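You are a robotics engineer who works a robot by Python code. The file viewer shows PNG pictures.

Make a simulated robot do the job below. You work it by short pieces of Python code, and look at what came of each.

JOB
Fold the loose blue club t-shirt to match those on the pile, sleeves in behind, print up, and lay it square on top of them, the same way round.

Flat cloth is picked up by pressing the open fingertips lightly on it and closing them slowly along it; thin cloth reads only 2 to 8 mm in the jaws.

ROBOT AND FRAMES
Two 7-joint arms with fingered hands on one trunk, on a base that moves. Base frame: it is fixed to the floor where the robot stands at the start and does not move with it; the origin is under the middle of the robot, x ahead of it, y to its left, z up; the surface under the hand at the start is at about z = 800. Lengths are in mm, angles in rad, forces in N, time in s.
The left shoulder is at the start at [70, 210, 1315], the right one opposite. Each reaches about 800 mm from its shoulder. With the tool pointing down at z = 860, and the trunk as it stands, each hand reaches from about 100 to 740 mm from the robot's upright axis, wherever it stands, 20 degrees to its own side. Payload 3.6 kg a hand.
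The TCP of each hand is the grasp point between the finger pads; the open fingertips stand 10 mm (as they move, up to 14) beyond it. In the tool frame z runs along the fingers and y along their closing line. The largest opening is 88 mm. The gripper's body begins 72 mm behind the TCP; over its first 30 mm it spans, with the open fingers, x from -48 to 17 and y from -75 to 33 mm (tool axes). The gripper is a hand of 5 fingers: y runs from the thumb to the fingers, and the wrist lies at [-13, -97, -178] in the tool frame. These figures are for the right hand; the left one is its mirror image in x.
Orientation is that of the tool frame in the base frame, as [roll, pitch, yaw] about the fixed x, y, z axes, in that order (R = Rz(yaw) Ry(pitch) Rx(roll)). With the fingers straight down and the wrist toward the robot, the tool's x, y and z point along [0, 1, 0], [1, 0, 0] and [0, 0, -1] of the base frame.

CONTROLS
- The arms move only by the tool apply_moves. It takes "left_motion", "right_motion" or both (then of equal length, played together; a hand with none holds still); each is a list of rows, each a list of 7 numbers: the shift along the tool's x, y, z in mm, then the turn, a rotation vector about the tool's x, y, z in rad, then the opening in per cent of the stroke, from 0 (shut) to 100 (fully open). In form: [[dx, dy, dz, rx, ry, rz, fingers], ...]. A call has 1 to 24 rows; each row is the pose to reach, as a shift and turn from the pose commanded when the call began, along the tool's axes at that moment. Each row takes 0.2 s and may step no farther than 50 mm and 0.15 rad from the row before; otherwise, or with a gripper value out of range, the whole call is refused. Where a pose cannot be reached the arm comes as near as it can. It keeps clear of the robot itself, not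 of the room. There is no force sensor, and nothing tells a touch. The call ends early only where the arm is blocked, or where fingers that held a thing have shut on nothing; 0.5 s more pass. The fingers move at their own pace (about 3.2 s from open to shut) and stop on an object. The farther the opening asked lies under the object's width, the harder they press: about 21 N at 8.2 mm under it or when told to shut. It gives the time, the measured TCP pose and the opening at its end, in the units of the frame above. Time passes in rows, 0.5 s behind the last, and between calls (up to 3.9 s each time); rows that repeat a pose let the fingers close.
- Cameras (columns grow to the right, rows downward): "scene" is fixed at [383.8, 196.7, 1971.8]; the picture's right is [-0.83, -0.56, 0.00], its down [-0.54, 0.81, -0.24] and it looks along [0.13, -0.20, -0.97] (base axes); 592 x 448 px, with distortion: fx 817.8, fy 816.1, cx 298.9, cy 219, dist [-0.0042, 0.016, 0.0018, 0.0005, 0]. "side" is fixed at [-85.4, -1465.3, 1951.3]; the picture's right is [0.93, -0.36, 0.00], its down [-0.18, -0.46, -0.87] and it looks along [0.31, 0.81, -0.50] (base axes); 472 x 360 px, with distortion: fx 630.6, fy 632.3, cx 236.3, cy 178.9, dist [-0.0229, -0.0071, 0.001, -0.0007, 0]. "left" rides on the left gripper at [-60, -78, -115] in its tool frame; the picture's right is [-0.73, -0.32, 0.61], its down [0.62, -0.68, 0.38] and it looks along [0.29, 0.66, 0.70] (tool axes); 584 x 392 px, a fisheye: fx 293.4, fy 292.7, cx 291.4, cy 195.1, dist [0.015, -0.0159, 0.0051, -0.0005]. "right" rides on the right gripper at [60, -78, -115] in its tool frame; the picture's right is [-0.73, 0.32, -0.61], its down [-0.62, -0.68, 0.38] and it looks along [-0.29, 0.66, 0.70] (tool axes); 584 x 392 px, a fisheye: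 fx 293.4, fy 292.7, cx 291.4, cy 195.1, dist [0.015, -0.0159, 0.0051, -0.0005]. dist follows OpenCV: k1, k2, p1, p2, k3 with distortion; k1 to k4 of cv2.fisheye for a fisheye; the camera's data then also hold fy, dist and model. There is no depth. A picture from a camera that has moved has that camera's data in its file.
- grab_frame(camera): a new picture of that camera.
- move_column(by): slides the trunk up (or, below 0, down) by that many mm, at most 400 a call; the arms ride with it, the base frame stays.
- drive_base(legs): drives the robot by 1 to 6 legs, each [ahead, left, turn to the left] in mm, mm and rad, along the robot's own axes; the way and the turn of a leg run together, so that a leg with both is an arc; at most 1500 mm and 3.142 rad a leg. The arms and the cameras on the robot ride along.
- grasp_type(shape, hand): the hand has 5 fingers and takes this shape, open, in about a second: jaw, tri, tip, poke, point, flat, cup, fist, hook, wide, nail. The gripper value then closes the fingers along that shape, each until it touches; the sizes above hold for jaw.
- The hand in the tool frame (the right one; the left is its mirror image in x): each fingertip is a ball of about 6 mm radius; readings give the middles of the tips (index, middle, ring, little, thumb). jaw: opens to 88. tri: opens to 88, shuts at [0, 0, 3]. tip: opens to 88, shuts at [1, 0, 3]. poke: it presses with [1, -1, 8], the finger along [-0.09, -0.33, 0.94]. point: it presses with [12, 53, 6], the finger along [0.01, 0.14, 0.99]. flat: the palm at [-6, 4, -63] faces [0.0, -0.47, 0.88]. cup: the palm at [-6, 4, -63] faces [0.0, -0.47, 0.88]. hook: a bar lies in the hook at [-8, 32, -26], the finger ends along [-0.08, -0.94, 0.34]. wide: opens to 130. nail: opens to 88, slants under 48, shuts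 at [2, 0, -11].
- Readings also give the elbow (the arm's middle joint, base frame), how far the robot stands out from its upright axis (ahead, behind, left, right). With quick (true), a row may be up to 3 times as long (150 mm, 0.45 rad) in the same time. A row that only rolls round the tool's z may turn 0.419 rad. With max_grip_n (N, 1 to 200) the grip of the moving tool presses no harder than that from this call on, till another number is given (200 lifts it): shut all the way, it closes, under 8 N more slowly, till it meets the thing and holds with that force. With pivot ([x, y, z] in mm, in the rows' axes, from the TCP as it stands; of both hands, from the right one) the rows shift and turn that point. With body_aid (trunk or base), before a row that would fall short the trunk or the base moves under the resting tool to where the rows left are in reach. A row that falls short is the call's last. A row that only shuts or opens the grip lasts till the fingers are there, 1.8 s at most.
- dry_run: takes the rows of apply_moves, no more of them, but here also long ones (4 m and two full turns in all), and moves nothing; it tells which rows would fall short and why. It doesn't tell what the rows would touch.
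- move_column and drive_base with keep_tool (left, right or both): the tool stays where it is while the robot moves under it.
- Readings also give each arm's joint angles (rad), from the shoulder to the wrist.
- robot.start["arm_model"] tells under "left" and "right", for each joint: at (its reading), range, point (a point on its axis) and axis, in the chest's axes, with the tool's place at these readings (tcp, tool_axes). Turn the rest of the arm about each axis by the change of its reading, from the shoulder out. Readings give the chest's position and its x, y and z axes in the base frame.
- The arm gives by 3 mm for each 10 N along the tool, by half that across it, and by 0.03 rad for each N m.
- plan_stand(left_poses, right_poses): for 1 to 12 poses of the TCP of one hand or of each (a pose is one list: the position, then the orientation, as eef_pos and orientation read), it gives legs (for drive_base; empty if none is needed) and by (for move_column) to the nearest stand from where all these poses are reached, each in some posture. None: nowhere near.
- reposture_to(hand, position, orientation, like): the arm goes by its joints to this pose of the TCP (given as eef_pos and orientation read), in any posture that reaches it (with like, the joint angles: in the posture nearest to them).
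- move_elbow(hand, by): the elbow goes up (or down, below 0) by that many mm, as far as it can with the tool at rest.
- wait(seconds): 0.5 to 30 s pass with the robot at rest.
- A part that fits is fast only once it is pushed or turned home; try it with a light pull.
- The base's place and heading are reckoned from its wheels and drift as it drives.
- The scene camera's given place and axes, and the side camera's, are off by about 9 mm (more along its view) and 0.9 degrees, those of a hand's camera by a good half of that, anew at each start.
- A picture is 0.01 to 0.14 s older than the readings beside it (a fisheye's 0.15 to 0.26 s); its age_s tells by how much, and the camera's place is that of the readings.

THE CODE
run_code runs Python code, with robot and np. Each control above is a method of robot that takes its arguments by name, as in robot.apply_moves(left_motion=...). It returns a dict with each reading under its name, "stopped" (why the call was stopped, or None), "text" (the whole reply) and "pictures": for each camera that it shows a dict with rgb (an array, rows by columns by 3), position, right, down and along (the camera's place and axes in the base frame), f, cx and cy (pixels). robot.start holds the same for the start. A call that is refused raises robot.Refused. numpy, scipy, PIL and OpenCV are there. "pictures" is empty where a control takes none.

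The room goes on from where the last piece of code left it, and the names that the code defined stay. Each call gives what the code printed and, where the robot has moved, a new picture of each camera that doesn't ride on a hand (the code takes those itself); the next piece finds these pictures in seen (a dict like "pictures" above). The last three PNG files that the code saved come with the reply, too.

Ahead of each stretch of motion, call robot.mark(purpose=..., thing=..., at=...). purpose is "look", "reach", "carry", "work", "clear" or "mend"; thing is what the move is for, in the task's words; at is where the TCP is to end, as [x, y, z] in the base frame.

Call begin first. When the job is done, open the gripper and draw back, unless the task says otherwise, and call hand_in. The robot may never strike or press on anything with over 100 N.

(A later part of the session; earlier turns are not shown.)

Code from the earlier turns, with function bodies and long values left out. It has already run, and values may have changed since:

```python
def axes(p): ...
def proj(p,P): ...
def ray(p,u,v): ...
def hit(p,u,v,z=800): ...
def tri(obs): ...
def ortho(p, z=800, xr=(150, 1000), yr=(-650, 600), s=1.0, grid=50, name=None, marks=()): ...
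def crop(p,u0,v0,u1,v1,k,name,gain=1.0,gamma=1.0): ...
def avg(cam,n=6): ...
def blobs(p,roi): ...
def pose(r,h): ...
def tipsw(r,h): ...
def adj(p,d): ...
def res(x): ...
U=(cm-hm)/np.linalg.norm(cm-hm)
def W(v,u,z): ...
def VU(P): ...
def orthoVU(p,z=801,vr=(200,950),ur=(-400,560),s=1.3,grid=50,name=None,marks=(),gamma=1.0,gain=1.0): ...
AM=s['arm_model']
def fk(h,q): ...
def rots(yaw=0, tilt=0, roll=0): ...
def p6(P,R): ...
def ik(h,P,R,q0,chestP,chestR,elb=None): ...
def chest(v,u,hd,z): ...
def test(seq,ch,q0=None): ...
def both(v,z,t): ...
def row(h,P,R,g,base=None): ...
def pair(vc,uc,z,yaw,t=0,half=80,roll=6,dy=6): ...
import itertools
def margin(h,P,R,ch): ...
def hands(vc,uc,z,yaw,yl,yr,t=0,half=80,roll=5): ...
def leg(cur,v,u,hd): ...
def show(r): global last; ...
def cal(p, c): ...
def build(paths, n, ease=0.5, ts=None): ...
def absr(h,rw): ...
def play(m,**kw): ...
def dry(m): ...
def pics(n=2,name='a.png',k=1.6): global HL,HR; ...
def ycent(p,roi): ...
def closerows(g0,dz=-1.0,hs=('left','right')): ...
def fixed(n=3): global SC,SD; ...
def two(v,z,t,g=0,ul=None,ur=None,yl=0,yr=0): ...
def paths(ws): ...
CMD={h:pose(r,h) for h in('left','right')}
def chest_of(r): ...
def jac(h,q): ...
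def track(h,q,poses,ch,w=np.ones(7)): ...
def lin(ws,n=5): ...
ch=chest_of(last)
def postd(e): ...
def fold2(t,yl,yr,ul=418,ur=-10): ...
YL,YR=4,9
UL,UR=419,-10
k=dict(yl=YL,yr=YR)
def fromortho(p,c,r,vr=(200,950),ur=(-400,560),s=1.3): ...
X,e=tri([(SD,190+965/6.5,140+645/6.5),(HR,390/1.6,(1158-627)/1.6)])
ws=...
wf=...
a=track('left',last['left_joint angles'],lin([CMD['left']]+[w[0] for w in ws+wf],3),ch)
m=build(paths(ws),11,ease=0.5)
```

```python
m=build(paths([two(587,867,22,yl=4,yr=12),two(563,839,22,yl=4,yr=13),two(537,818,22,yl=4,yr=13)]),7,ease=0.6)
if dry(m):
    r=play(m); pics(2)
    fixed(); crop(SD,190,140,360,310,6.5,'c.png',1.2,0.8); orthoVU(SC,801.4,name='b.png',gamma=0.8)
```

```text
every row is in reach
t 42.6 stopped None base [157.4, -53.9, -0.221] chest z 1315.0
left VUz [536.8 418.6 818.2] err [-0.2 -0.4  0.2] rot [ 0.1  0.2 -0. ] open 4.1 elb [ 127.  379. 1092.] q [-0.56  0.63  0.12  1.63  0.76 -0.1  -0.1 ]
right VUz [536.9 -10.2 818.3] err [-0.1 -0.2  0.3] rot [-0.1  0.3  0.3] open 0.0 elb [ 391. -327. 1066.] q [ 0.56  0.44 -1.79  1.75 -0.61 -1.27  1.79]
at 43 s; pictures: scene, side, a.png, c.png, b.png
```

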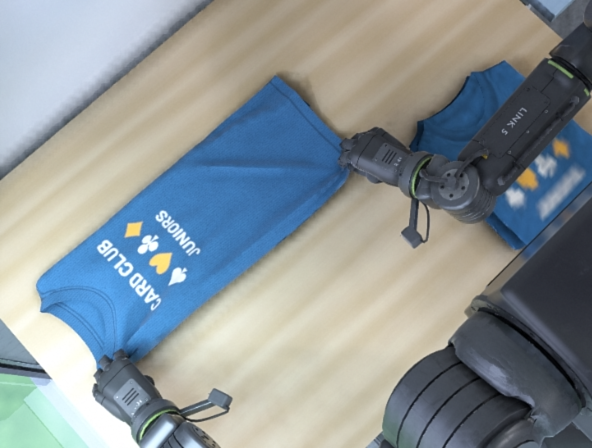

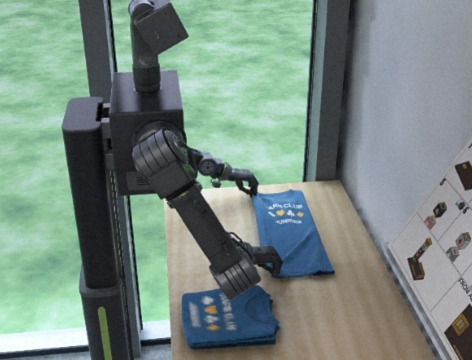

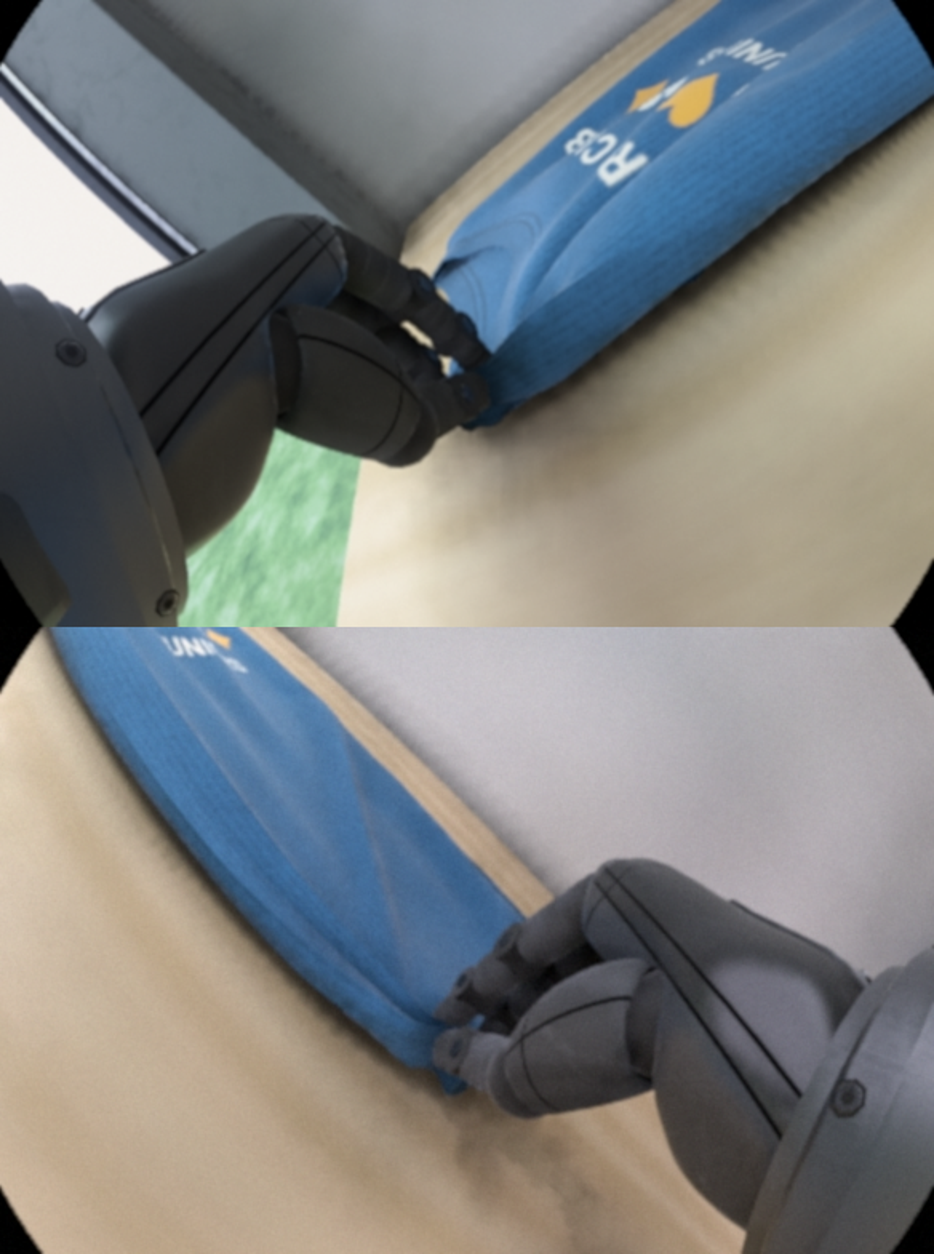

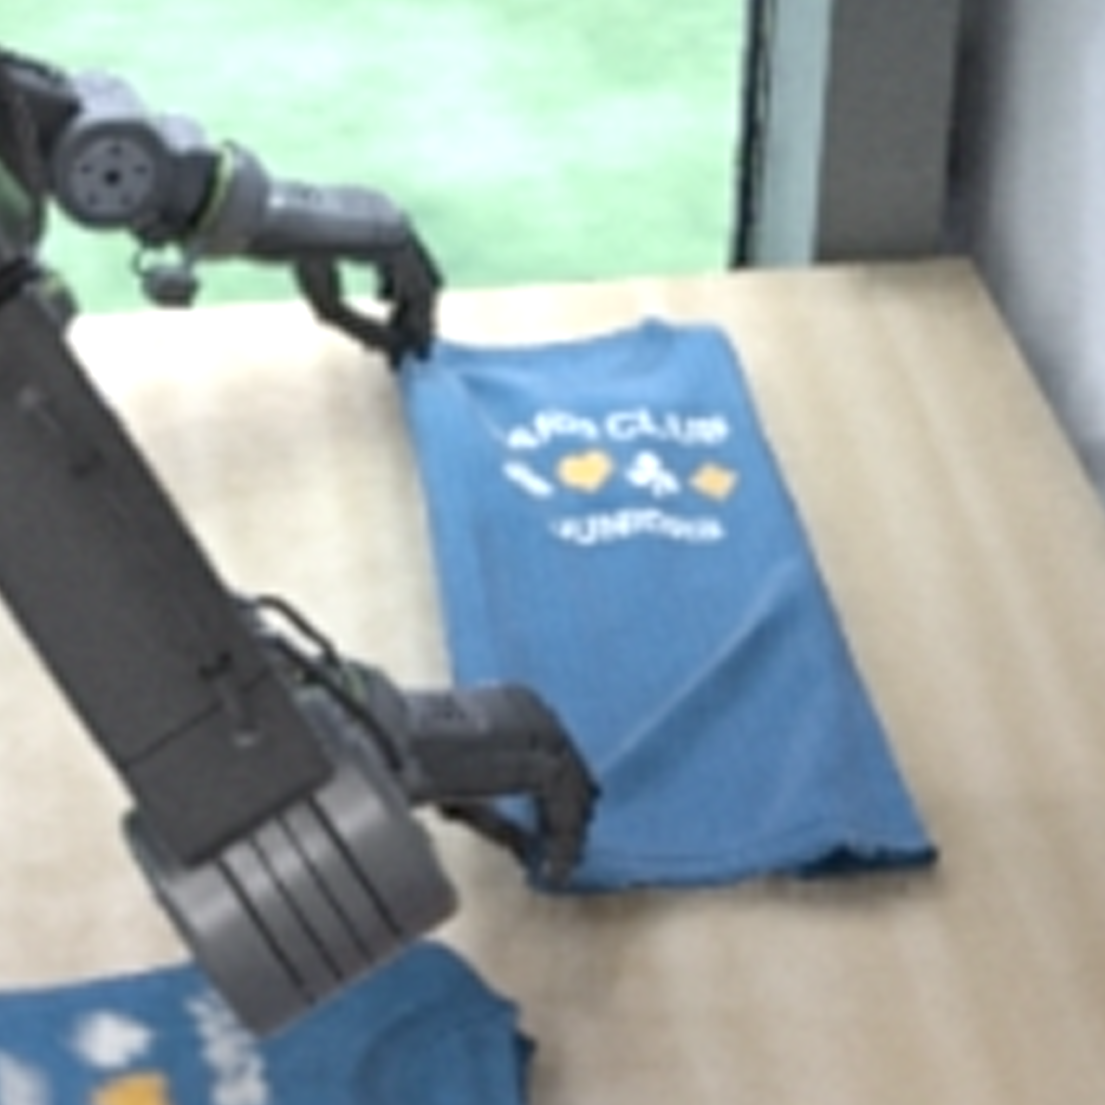

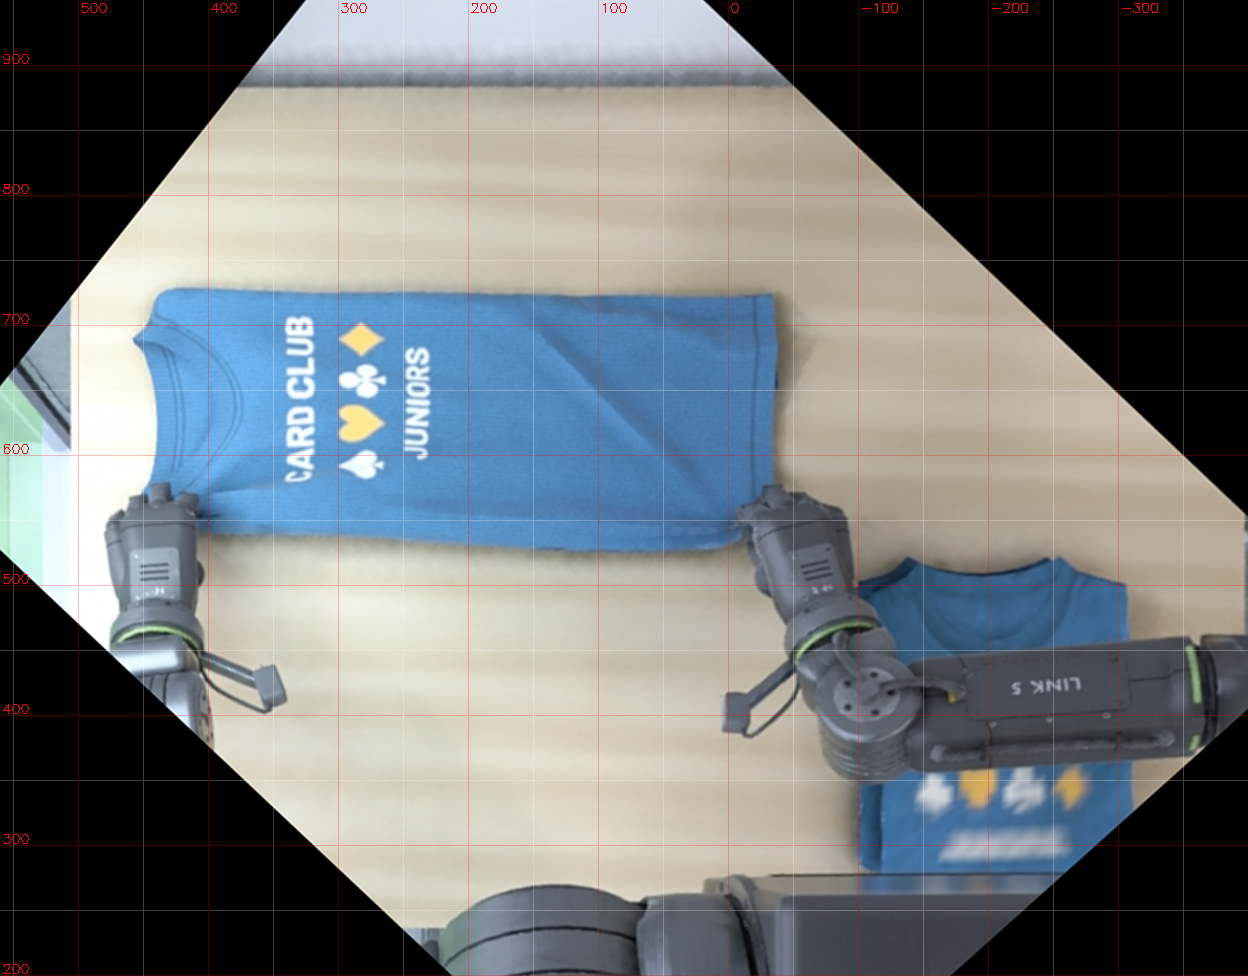

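```python
def suits(p,guess,rad):
    im=p['rgb'].astype(float); out=[]
    for g in guess:
        u,v=g
        for _ in range(4):
            yy,xx=np.mgrid[0:im.shape[0],0:im.shape[1]]
            w=np.clip(im[...,0]-0.6*im[...,2],0,None)*((((xx-u)/rad[0])**2+((yy-v)/rad[1])**2)<1)
            u,v=(w*xx).sum()/w.sum(),(w*yy).sum()/w.sum()
        out.append((u,v))
    return out
a=suits(SC,[(178,276),(161,263),(149,245),(134,229)],(10,10)); b=suits(SD,[(190+528/6.5,140+480/6.5),(190+585/6.5,140+470/6.5),(190+650/6.5,140+474/6.5),(190+714/6.5,140+482/6.5)],(4.6,3.6))
for x,y in zip(a,b):
    X,e=tri([(SC,*x),(SD,*y)]); print(VU(X).round(1),e)
crop(HL,250,0,584,290,3.5,'a.png',1.2,0.8); crop(SC,20,190,240,390,5,'b.png')
```

```text
[589.5 280.4 816.8] [array([0., 0.]), array([ 0., -0.])]
[620.3 285.  816.9] [array([0.2, 0.3]), array([ 0.2, -0. ])]
[653.4 281.5 814.2] [array([0., 0.]), array([ 0., -0.])]
[687.3 282.5 806.4] [array([0.2, 0.3]), array([ 0.1, -0. ])]
at 43 s; pictures: a.png, b.png
```

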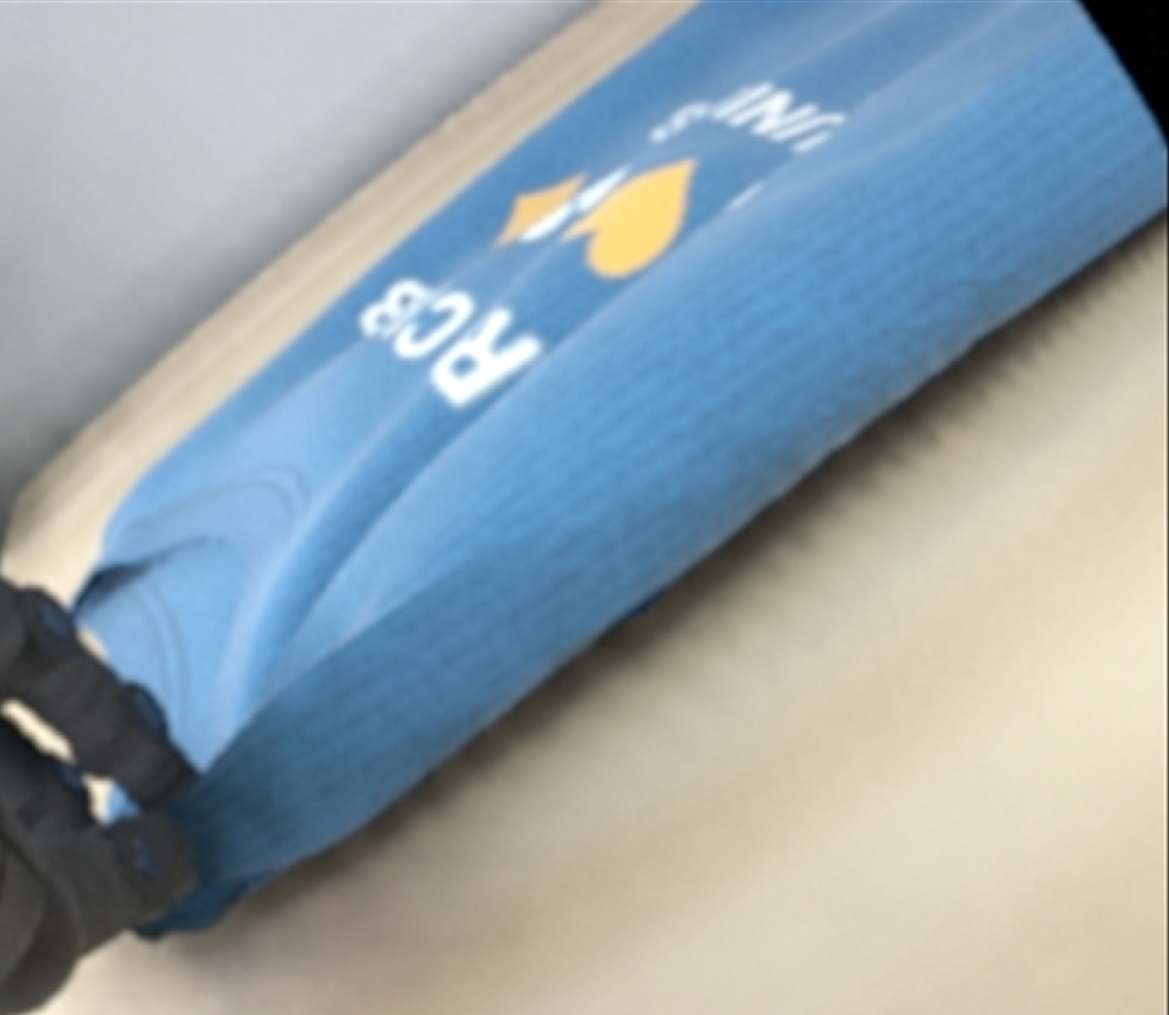

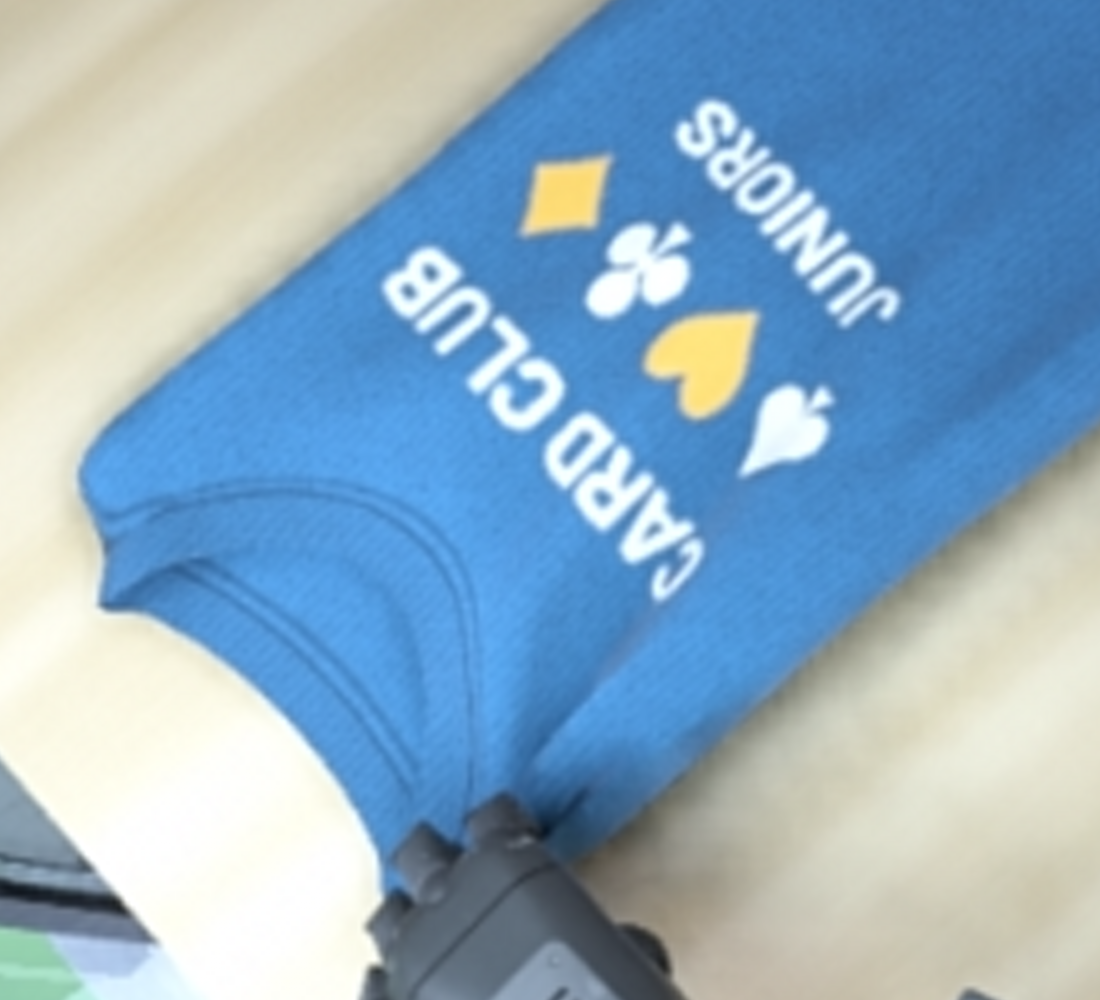

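```python
robot.mark(purpose='clear',thing="the t-shirt's near fold",at=W(500,UL-10,875).tolist())
def lr(vl,vr,z,tl,tr,g,yl=4,yr=13,ul=None,ur=None): return (W(vl,ul or UL,z),rots(yl,tl),g),(W(vr,ur or UR,z),rots(yr,tr),g)
ws=[lr(528,536,818,28,22,0),lr(526,534,822,28,22,18),lr(523,531,827,28,22,32),lr(508,516,848,22,19,42,6,16),lr(500,515,880,12,12,52,15,25,408,0)]
m=build(paths(ws),13,ease=0,ts=np.array([0,2,5,8,10.5,13])/13)
a=track('left',last['left_joint angles'],[absr('left',x) for x in m['left_motion']],ch); print('post',min(postd(x[1]) for x in a))
if dry(m):
    r=play(m); pics(2)
    fixed(); crop(SD,190,140,360,310,6.5,'c.png',1.2,0.8); orthoVU(SC,801.4,name='b.png',gamma=0.8)
```

```text
post 127.79415203453448
every row is in reach
t 45.8 stopped None base [157.4, -53.9, -0.221] chest z 1315.3
left VUz [500.2 407.3 880.1] err [ 0.2 -0.7  0.1] rot [-0.1  0.1  0.2] open 44.0 elb [  92.  295. 1062.] q [-0.6   0.29  0.46  2.04  0.49 -0.71 -0.01]
right VUz [514.5 -10.9 880. ] err [-0.5 -0.9  0. ] rot [-0.1  0.1 -0.1] open 45.9 elb [ 384. -367. 1083.] q [ 0.55  0.58 -1.6   2.08 -0.3  -1.18  1.34]
at 46 s; pictures: scene, side, a.png, c.png, b.png
```

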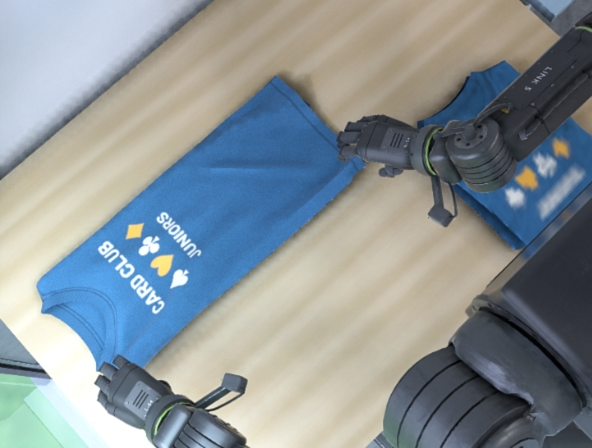

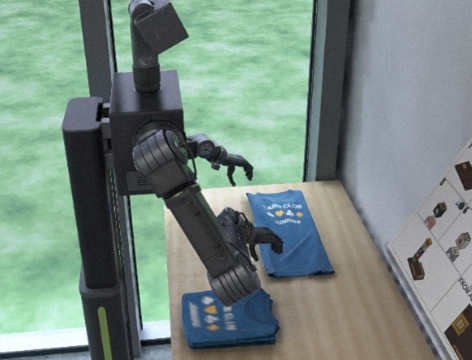

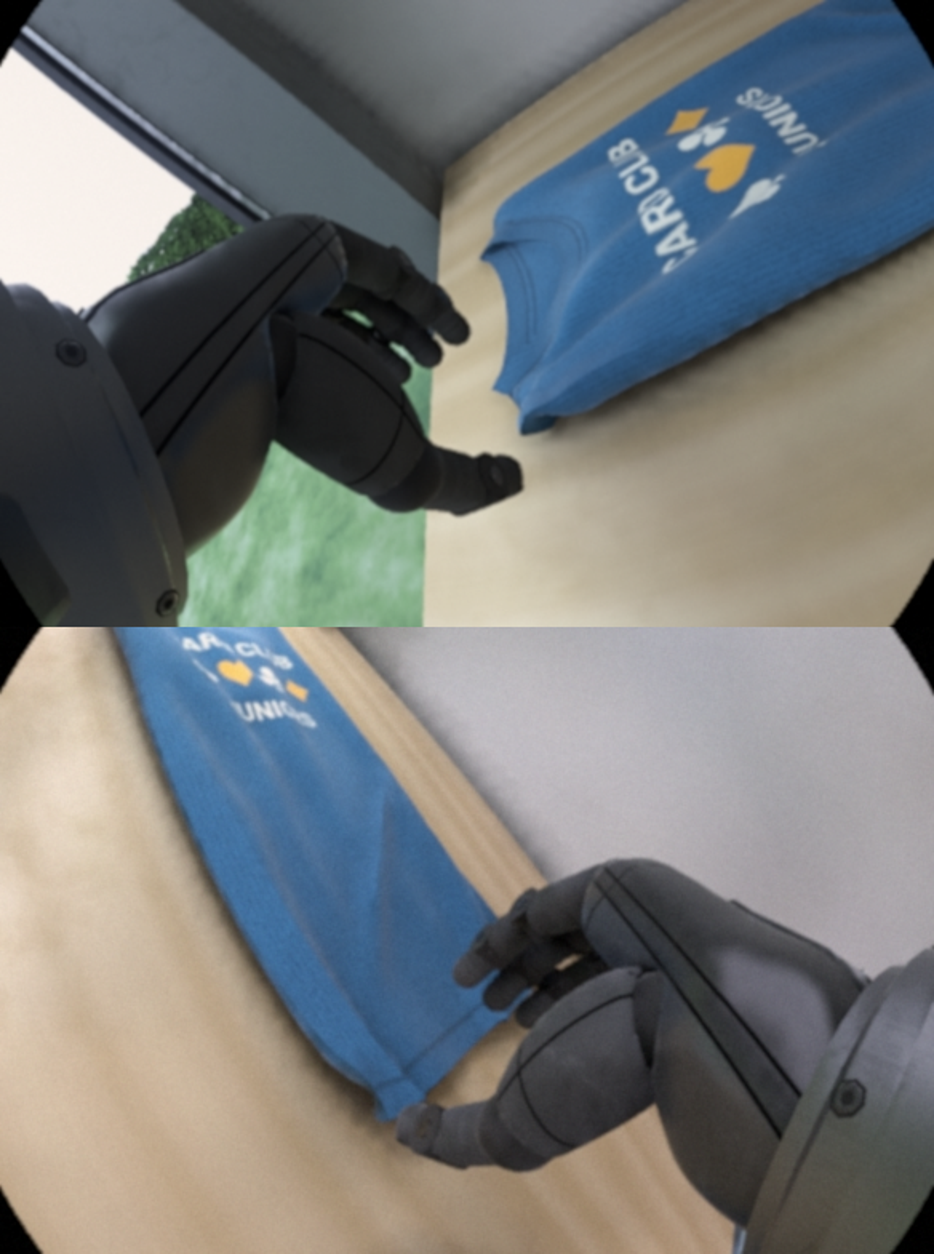

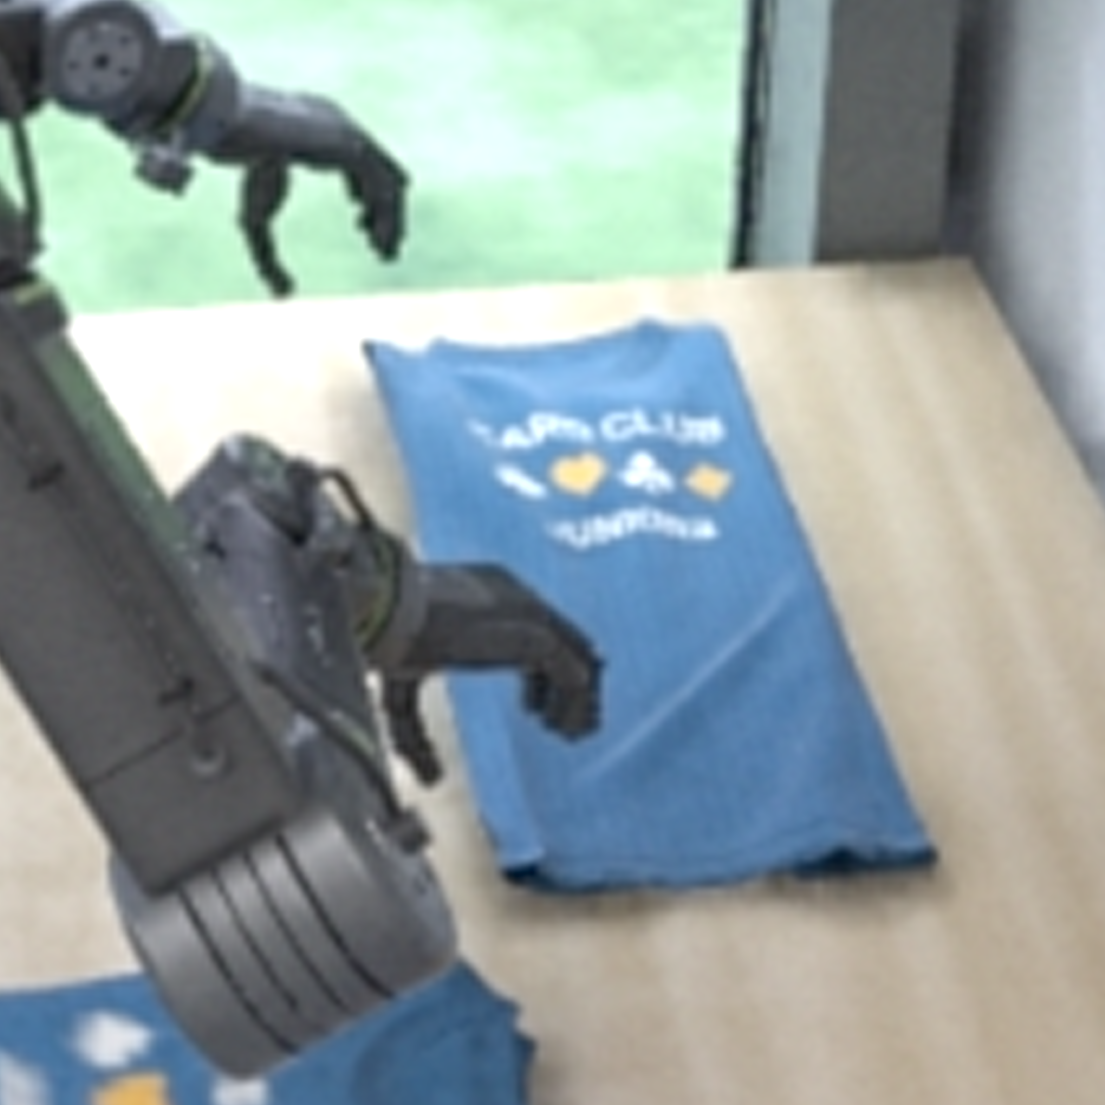

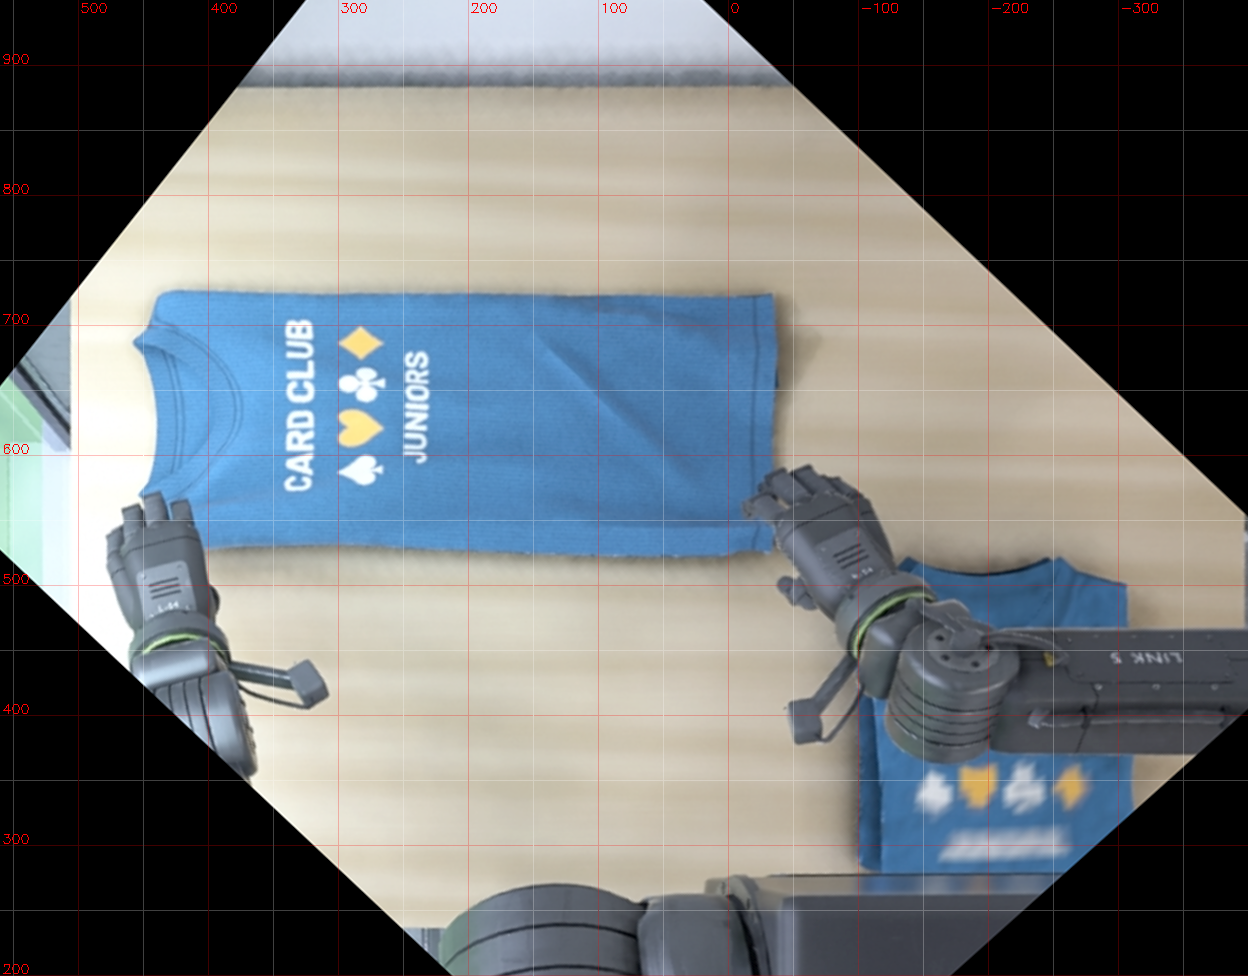

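```python
UM=205; VC=623
outp=[]
for yl,yr in ((-18,-6),(-25,-10)):
  outp=[]
  for v,u,hd,z in itertools.product((150,175),(-60,-30),(30,38,46),(1200,1240,1280,1315)):
    ms=[]
    for zz,t,zc,yw,uc in ((815,0,z,90,UM),(1000,12,1400,90,UM),(1060,20,1400,85,UM-10)):
        L,Rr=hands(VC,uc,zz,yw,yl,yr,t)
        ms+=[margin('left',*L,chest(v,u,hd,zc))[0],margin('right',*Rr,chest(v,u,hd,zc))[0]]
    outp.append((round(float(min(ms)),2),v,u,hd,z,np.round(ms,2).tolist()))
  outp.sort(reverse=True); print(yl,yr)
  for hd in (30,38,46):
      for o in [o for o in outp if o[3]==hd][:3]: print('  ',o)
print('pile')
for v,u,hd,z in itertools.product((-40,0,30),(-190,-130,-80),(0,-15),(1400,)):
    ms=[]
    for vv,zz,t in ((520,1090,20),(400,960,25),(290,855,28)):
        L,Rr=hands(vv,-195,zz,0,-10,4,t)
        ms+=[margin('left',*L,chest(v,u,hd,z))[0],margin('right',*Rr,chest(v,u,hd,z))[0]]
    print(v,u,hd,z,np.round(ms,2))
for uv in ((93,100),(65,110),(110,290),(85,295),(186,188),(128,195)):
    d=ray(SD,*uv); 
    P=SD['position']+d*((-100-SD['position']@U)/(d@U)); print(uv,VU(P).round())
```

```text
-18 -6
   (-0.01, 150, -60, 30, 1280, [0.2, 0.07, -0.0, 0.47, -0.01, 0.95])
   (-0.01, 150, -60, 30, 1240, [0.15, 0.26, -0.0, 0.47, -0.01, 0.95])
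   (-0.01, 150, -60, 30, 1200, [0.1, 0.42, -0.0, 0.47, -0.01, 0.95])
   (0.03, 150, -60, 38, 1315, [0.31, 0.14, 0.04, 0.73, 0.03, 1.21])
   (0.03, 150, -60, 38, 1280, [0.25, 0.33, 0.04, 0.73, 0.03, 1.21])
   (0.03, 150, -60, 38, 1240, [0.19, 0.52, 0.04, 0.73, 0.03, 1.21])
   (0.08, 150, -60, 46, 1315, [0.36, 0.37, 0.08, 0.97, 0.08, 1.31])
   (0.08, 150, -60, 46, 1280, [0.3, 0.57, 0.08, 0.97, 0.08, 1.31])
   (0.08, 150, -60, 46, 1240, [0.24, 0.77, 0.08, 0.97, 0.08, 1.31])
-25 -10
   (0.09, 150, -60, 30, 1280, [0.25, 0.12, 0.09, 0.54, 0.09, 1.03])
   (0.09, 150, -60, 30, 1240, [0.19, 0.31, 0.09, 0.54, 0.09, 1.03])
   (0.09, 150, -60, 30, 1200, [0.15, 0.48, 0.09, 0.54, 0.09, 1.03])
   (0.13, 150, -60, 38, 1315, [0.35, 0.19, 0.13, 0.8, 0.13, 1.29])
   (0.13, 150, -60, 38, 1280, [0.3, 0.38, 0.13, 0.8, 0.13, 1.29])
   (0.13, 150, -60, 38, 1240, [0.24, 0.58, 0.13, 0.8, 0.13, 1.29])
   (0.17, 150, -60, 46, 1315, [0.41, 0.43, 0.17, 1.04, 0.17, 1.38])
   (0.17, 150, -60, 46, 1280, [0.35, 0.62, 0.17, 1.04, 0.17, 1.38])
   (0.17, 150, -60, 46, 1240, [0.29, 0.83, 0.17, 1.04, 0.17, 1.38])
pile
-40 -190 0 1400 [0.61 0.51 1.   0.99 1.15 1.01]
-40 -190 -15 1400 [0.5  0.66 1.05 0.98 1.   1.15]
-40 -130 0 1400 [0.54 0.61 0.95 1.01 0.91 1.24]
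-40 -130 -15 1400 [0.41 0.75 0.98 0.98 0.73 1.31]
-40 -80 0 1400 [0.5  0.72 0.88 1.04 0.78 1.22]
-40 -80 -15 1400 [0.42 0.85 0.86 1.   0.61 1.3 ]
0 -190 0 1400 [0.49 0.41 1.03 1.   0.95 0.79]
0 -190 -15 1400 [0.4  0.55 1.11 0.98 0.56 1.03]
0 -130 0 1400 [0.43 0.5  0.93 1.05 0.73 1.16]
0 -130 -15 1400 [0.4  0.64 0.94 0.99 0.46 1.27]
0 -80 0 1400 [0.44 0.63 0.82 1.08 0.63 1.15]
0 -80 -15 1400 [0.39 0.74 0.78 1.02 0.41 1.26]
30 -190 0 1400 [0.4  0.4  1.06 1.   0.72 0.56]
30 -190 -15 1400 [0.39 0.46 1.14 0.98 1.03 0.9 ]
30 -130 0 1400 [0.41 0.43 0.9  1.09 0.57 0.96]
30 -130 -15 1400 [0.39 0.56 0.87 1.02 0.24 1.21]
30 -80 0 1400 [0.41 0.58 0.77 1.12 0.5  1.1 ]
30 -80 -15 1400 [0.38 0.67 0.69 1.04 0.26 1.21]
(93, 100) [ 101. -100. 1404.]
(65, 110) [  37. -100. 1384.]
(110, 290) [  85. -100.  861.]
(85, 295) [  18. -100.  851.]
(186, 188) [ 300. -100. 1160.]
(128, 195) [ 158. -100. 1151.]
at 46 s; pictures: none, as the robot has not moved
```

```python
def trackbase(h,q,P,R,a,b,n=12):
    out=[]
    for t in np.arange(1,n+1)/n:
        st=np.array(a)*(1-t)+np.array(b)*t
        o=track(h,q,[(P,R)],chest(*st))[0]; q=o[0]; out.append(o)
    return out
cur=(166+3,-15,0.9,1315); ST3=(145+3,-55+3,45,1315)
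def rep(nm,o): print('  ',nm,'maxerr',round(max(x[2] for x in o),1),'q',o[-1][0].round(2),'el',o[-1][1].round())
for pre in (None,1):
    q={h:last[h+'_joint angles'] for h in('left','right')}; Pz=dict(CMD)
    print('pre',pre)
    for i,h in enumerate(('left','right')):
        if pre:
            T=((W(520,270,890),rots(40,5)),(W(650,130,890),rots(55,5)))[i]
            o=track(h,q[h],lin([Pz[h],T],10),ch); rep(h+' pre',o); q[h]=o[-1][0]; Pz[h]=T
        o=trackbase(h,q[h],*Pz[h],cur,ST3); rep(h+' drive',o)
        c3=chest(*ST3)
        o=track(h,o[-1][0],lin([Pz[h],hands(VC,UM,870,90,-20,-8)[i],hands(VC,UM,815,90,-20,-8)[i]],10),c3); rep(h+' pinch',o)
        o=track(h,o[-1][0],lin([hands(VC,UM,815,90,-20,-8)[i],hands(VC,UM,900,90,-20,-8,8)[i],hands(VC,UM-10,990,85,-20,-8,20)[i]],8),c3); rep(h+' lift',o)
```

```text
pre None
   left drive maxerr 0.0 q [ 0.31  0.12 -0.34  1.41  0.43 -0.84 -0.28] el [ 111.  248. 1033.]
   left pinch maxerr 0.0 q [ 0.21 -0.39 -0.62  1.07 -0.78 -1.17  1.33] el [ 197.  108. 1049.]
   left lift maxerr 0.0 q [ 0.11 -0.36 -0.83  1.61 -1.01 -1.41  1.08] el [ 173.   90. 1040.]
   right drive maxerr 0.0 q [-0.17  0.98 -1.02  2.3  -0.57 -1.41  1.72] el [ 503. -336. 1124.]
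   right pinch maxerr 0.0 q [ 0.87  0.6  -1.41  0.95  1.72 -0.48 -0.6 ] el [ 598. -113. 1146.]
   right lift maxerr 0.0 q [ 0.96  1.07 -1.39  1.68  1.27 -0.26  0.06] el [ 627. -232. 1221.]
pre 1
   left pre maxerr 0.0 q [-0.37 -0.39  0.26  2.21 -0.45 -1.03  0.29] el [ 160.   87. 1038.]
   left drive maxerr 0.0 q [ 0.04 -0.4  -0.32  1.58 -0.53 -1.02  0.25] el [ 163.   81. 1037.]
   left pinch maxerr 0.0 q [ 0.21 -0.39 -0.61  1.07 -0.79 -1.17  1.33] el [ 197.  107. 1049.]
   left lift maxerr 0.0 q [ 0.11 -0.36 -0.83  1.61 -1.01 -1.41  1.08] el [ 174.   90. 1040.]
   right pre maxerr 0.0 q [ 1.06  0.12 -1.74  1.33  0.66 -0.61  0.67] el [ 508. -228. 1162.]
   right drive maxerr 0.0 q [ 0.81  1.02 -1.48  1.86  0.24 -0.75  1.23] el [ 614. -231. 1188.]
   right pinch maxerr 0.0 q [ 1.01  0.6  -1.72  0.95  2.02 -0.36 -0.68] el [ 610. -101. 1169.]
   right lift maxerr 0.0 q [ 1.69  0.93 -2.4   1.68  1.92  0.17 -0.21] el [ 651. -179. 1318.]
at 46 s; pictures: none, as the robot has not moved
```

```python
import copy,time
AM0=copy.deepcopy(AM)
def tighten(d):
    for h in AM: AM[h]['range']=[[a+d,b-d] for a,b in AM0[h]['range']]
tighten(0.09); t0=time.time()
qL=np.array([0.21,-0.3,-0.62,1.07,-0.78,-1.17,1.33]); qR=np.array([0.87,0.6,-1.41,0.95,1.72,-0.48,-0.6])
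res_=[]
for v,u,hd,z in itertools.product((120,150,180),(-55,),(25,32,39),(1240,1280,1315)):
    e=[]
    for i,(h,q0) in enumerate((('left',qL),('right',qR))):
        o=track(h,q0,[hands(VC,UM,815,90,-22,-10)[i]]*4,chest(v,u,hd,z)); e.append(o[-1][2])
        o=track(h,o[-1][0],lin([hands(VC,UM,815,90,-22,-10)[i],hands(VC,UM-10,1060-(1400-z),86,-22,-10,18)[i]],3)+[hands(VC,UM-10,1060-(1400-z),86,-22,-10,18)[i]],chest(v,u,hd,z)); e.append(o[-1][2])
    res_.append((round(float(max(e)),1),v,u,hd,z,np.round(e,1).tolist()))
tighten(0); res_.sort()
for x in res_[:14]: print(x)
print(time.time()-t0)
```

```text
(0.0, 180, -55, 25, 1280, [0.0, 0.0, 0.0, 0.0])
(0.0, 180, -55, 25, 1315, [0.0, 0.0, 0.0, 0.0])
(0.2, 180, -55, 32, 1315, [0.0, 0.2, 0.0, 0.0])
(0.3, 180, -55, 32, 1280, [0.0, 0.3, 0.0, 0.0])
(2.9, 180, -55, 39, 1280, [0.0, 2.9, 0.0, 0.0])
(2.9, 180, -55, 39, 1315, [0.0, 2.9, 0.0, 0.0])
(4.5, 150, -55, 25, 1280, [0.0, 4.5, 0.0, 0.0])
(7.8, 150, -55, 32, 1280, [0.0, 7.8, 0.0, 0.0])
(7.8, 150, -55, 32, 1315, [0.0, 7.8, 0.0, 0.0])
(7.8, 180, -55, 25, 1240, [7.8, 0.0, 0.0, 0.0])
(9.7, 180, -55, 32, 1240, [9.7, 0.2, 0.0, 0.0])
(11.9, 150, -55, 25, 1240, [11.9, 4.5, 0.0, 0.0])
(12.2, 180, -55, 39, 1240, [12.2, 2.9, 0.0, 0.0])
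(12.7, 150, -55, 39, 1280, [0.0, 12.7, 0.0, 0.0])
3.297426462173462
at 46 s; pictures: none, as the robot has not moved
```

```python
ST3=(182,-53,28,1315); c3=chest(*ST3); ok=True
for i,h in enumerate(('left','right')):
    o=trackbase(h,last[h+'_joint angles'],*CMD[h],cur,ST3); rep(h+' drive',o); ok&=max(x[2] for x in o)<1
    o=track(h,o[-1][0],lin([CMD[h],hands(VC,UM,870,90,-22,-10)[i],hands(VC,UM,815,90,-22,-10)[i]],10),c3); rep(h+' pinch',o); ok&=max(x[2] for x in o)<1
    o=track(h,o[-1][0],lin([hands(VC,UM,815,90,-22,-10)[i],hands(VC,UM,900,90,-22,-10,8)[i],hands(VC,UM-10,990,85,-22,-10,20)[i]],8),c3); rep(h+' lift',o)
SCs,SDs=SC,SD
if ok:
    lg=leg(last['robot x, y, heading'],179,-55,28.5); print(lg)
    robot.mark(purpose='reach',thing="the middle of the folded t-shirt",at=W(543,UM,815).tolist())
    r=robot.drive_base(legs=[lg],keep_tool='both'); show(r); print(r['text'][-300:])
    CMD={h:pose(r,h) for h in('left','right')}; pics(3); fixed()
```

```text
left drive maxerr 0.0 q [-0.06  0.37 -0.03  1.77  0.49 -0.84 -0.17] el [ 103.  266. 1027.]
   left pinch maxerr 0.0 q [-0.09 -0.33 -0.27  1.54 -0.87 -1.13  1.12] el [ 196.   70. 1027.]
   left lift maxerr 0.0 q [-0.18 -0.34 -0.54  2.   -1.15 -1.28  0.91] el [ 173.   50. 1031.]
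   right drive maxerr 0.0 q [ 0.13  0.77 -1.29  2.23 -0.53 -1.4   1.5 ] el [ 466. -359. 1078.]
   right pinch maxerr 0.0 q [ 0.95  0.14 -1.5   0.65  1.73 -0.54 -0.69] el [ 569. -102. 1139.]
   right lift maxerr 0.0 q [ 1.11  0.65 -1.53  1.55  1.11 -0.34  0.2 ] el [ 624. -239. 1200.]
[2.966215164714211, -41.907430164179075, 0.4823808429551101]
t 50.2 stopped None base [164.6, -99.3, 0.257] chest z 1314.9
left VUz [502.8 404.8 880.1] err [ 2.8 -3.2  0.1] rot [ 0.1 -0.1  0.1] open 44.0 elb [ 104.  265. 1027.] q [-0.06  0.37 -0.04  1.78  0.49 -0.84 -0.16]
right VUz [515.4 -13.4 880.2] err [ 0.4 -3.4  0.2] rot [-0.   0.2  0.3] open 45.9 elb [ 472. -362. 1081.] q [ 0.15  0.78 -1.32  2.24 -0.54 -1.41  1.53]
, 1.529]
right_elbow: [374.0, -462.0, 1081.0]
trunk travel left (down, up): [-851.0, 89.0]
robot x, y, heading: [164.6, -99.3, 0.257]
stands out: [550.0, 270.0, 380.0, 480.0]
chest position: [165.4, -95.6, 1314.9]
chest axes: [[0.9678, 0.2518, -0.0013], [-0.2518, 0.9678, 0.0], [0.0013, 0.0003, 1.0]]
at 50 s; pictures: scene, side, a.png
```

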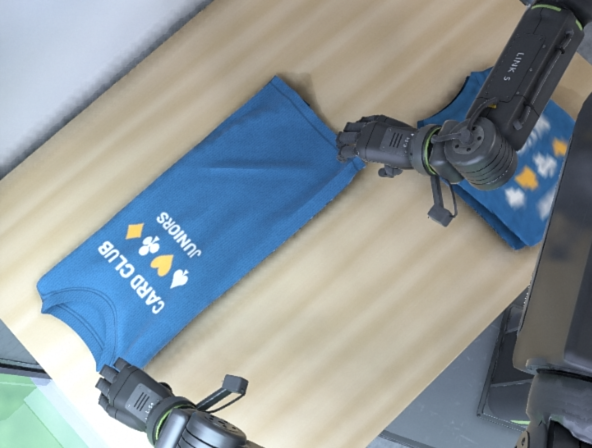

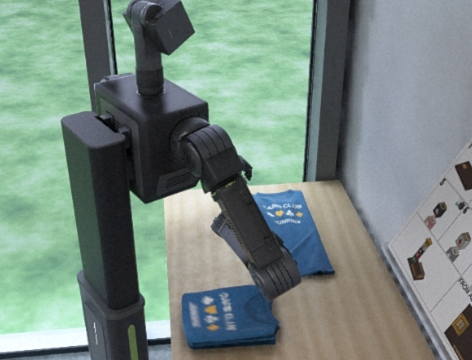

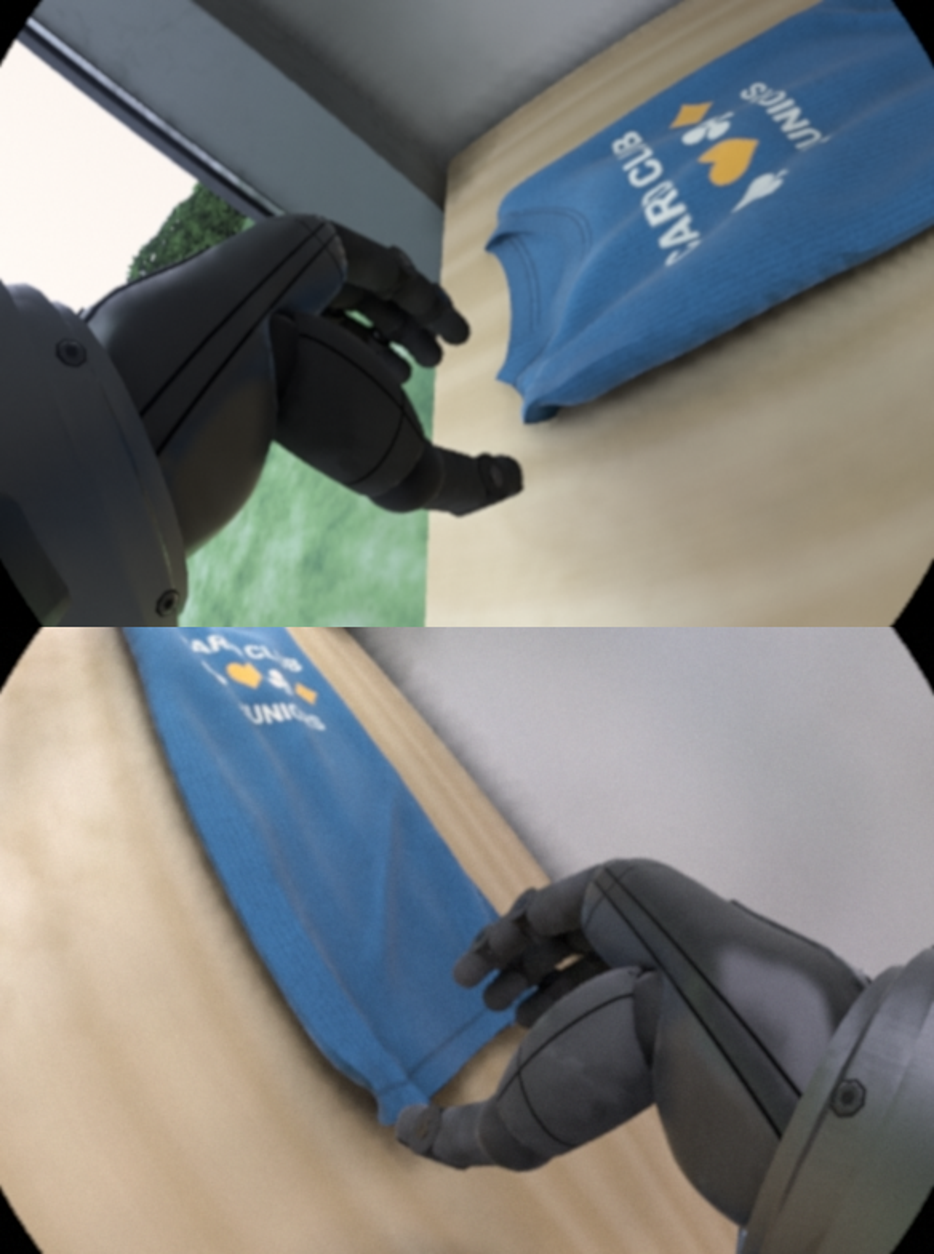

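```python
a=suits(SC,[(180,278),(161,263),(149,245),(134,230)],(10,10)); b=suits(SD,[(190+520/6.5,140+482/6.5),(190+578/6.5,140+472/6.5),(190+645/6.5,140+472/6.5),(190+710/6.5,140+482/6.5)],(4.6,3.6))
SU=[tri([(SC,*x),(SD,*y)])[0] for x,y in zip(a,b)]; print(VU(np.array(SU)).round(1))
for nm,i,p,roi in (('heart L',1,HL,(430,80,476,120)),('dia L',3,HL,(415,58,450,82)),('heart R',1,HR,(138,18,168,42)),('dia R',3,HR,(182,30,202,52))):
    print(nm,VU(hit(p,*ycent(p,roi),SU[i][2])-SU[i]).round(1))
print('table corner L',VU(hit(HL,447/1.6,166/1.6,799)).round(1))
for yl,yr,ro in ((-22,-10,5),(-20,-6,5),(-15,-5,5)):
    L,Rr=hands(VC,UM,815,90,yl,yr,0,80,ro)
    cl=L[0]+L[1]@[-60,-78,-115]; cr=Rr[0]+Rr[1]@[60,-78,-115]; wl=L[0]+L[1]@[13,-97,-178]; wr=Rr[0]+Rr[1]@[-13,-97,-178]
    print(yl,yr,VU(cl).round(),VU(cr).round(),np.linalg.norm(cl-cr).round(),np.linalg.norm(wl-wr).round())
def hs(vc,uc,z,yaw,t=0,g=0,yl=-20,yr=-6,half=80,roll=5):
    L,Rr=hands(vc,uc,z,yaw,yl,yr,t,half,roll); return L+(g,),Rr+(g,)
w1=((W(520,290,885),rots(45,5,-3),66),(W(630,100,885),rots(58,5,3),66))
m=build(paths([w1,hs(VC,UM,850,90,0,68)]),16,ease=0.7); dry(m)
c3=chest_of(last)
for h in('left','right'): rep(h,track(h,last[h+'_joint angles'],[absr(h,x) for x in m[h+'_motion']],c3))
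dry(build(paths([w1,hs(VC,UM,850,90,0,68),hs(VC,UM,810,90,0,68),hs(VC,UM,900,90,8),hs(VC,UM-10,985,85,20)]),24,ease=0))
```

```text
[[585.6 281.4 815. ]
 [617.  285.3 815. ]
 [650.5 281.9 814.6]
 [684.4 283.  806.2]]
heart L [ 3.2 -2.8  0. ]
dia L [ 6.2 -3.4  0. ]
heart R [6.1 0.6 0. ]
dia R [8.6 0.1 0. ]
table corner L [884.3 504.9 799. ]
-22 -10 [560. 114. 935.] [640. 137. 935.] 84.0 235.0
-20 -6 [563. 115. 935.] [645. 133. 935.] 84.0 239.0
-15 -5 [571. 117. 935.] [647. 132. 935.] 77.0 233.0
every row is in reach
   left maxerr 0.0 q [-0.11 -0.39 -0.26  1.65 -0.9  -1.21  1.05] el [ 199.   54. 1033.]
   right maxerr 0.0 q [ 1.03  0.23 -1.58  0.83  1.73 -0.57 -0.6 ] el [ 592. -121. 1159.]
left hand would fall short: row 19, 20, 21, 22, 23, 24 (row 19: the arm would meet the robot's body; short by 8.0 mm and 0.017 rad; the last pose is in reach with the trunk moved by -100.0 mm; with body_aid the robot looks for a place from which the rows are in reach)
at 50 s; pictures: scene, side
```

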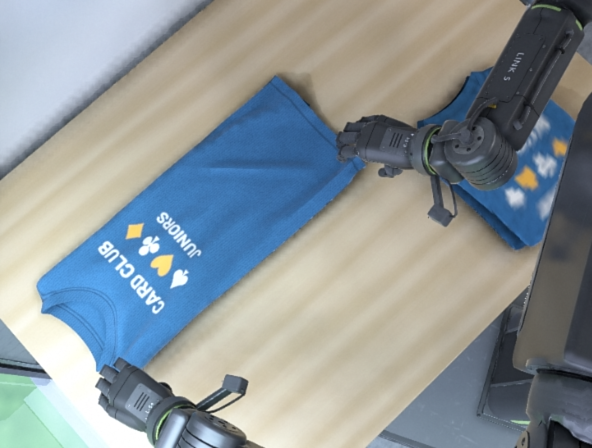

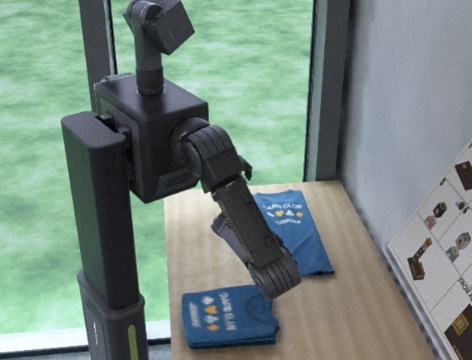

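```python
VC=626; UM=201
def tryl(ws,yl=-20,yr=-6):
    m=paths([w1,hs(VC,UM,850,90,0,68,yl,yr),hs(VC,UM,811,90,0,68,yl,yr)]+ws)
    mm={h+'_motion':[row(h,*x) for x in m[h]] for h in m}
    return dry(mm)
for nm,ws in (
 ('A',[hs(VC,UM,860,90,3,0,-26),hs(VC,UM,910,88,6,0,-33),hs(VC,UM-5,970,80,12,0,-35),hs(VC,UM-20,1000,65,15,0,-25)]),
 ('B',[hs(VC,UM,860,90,0,0,-24),hs(VC,UM,910,86,3,0,-28),hs(VC,UM-5,970,75,8,0,-28),hs(VC,UM-20,1000,60,15,0,-20)]),
 ('C',[hs(VC,UM,860,90,6,0,-24),hs(VC,UM,910,86,12,0,-28),hs(VC,UM-5,970,75,20,0,-28),hs(VC,UM-20,1000,60,20,0,-20)]),
 ('D',[hs(VC+10,UM,860,90,3,0,-22),hs(VC+25,UM,910,87,8,0,-25),hs(VC+35,UM,970,80,14,0,-25),hs(VC+35,UM-20,1000,60,18,0,-20)]),
 ): print(nm); tryl(ws)
```

```text
A
every row is in reach
B
every row is in reach
C
left hand would fall short: row 6, 7 (row 6: joint 3, 6 at its end (1 is at the shoulder); short by 50.0 mm and 0.209 rad; another posture of the arm reaches the last pose; with body_aid the robot looks for a place from which the rows are in reach)
D
every row is in reach
at 50 s; pictures: scene, side
```

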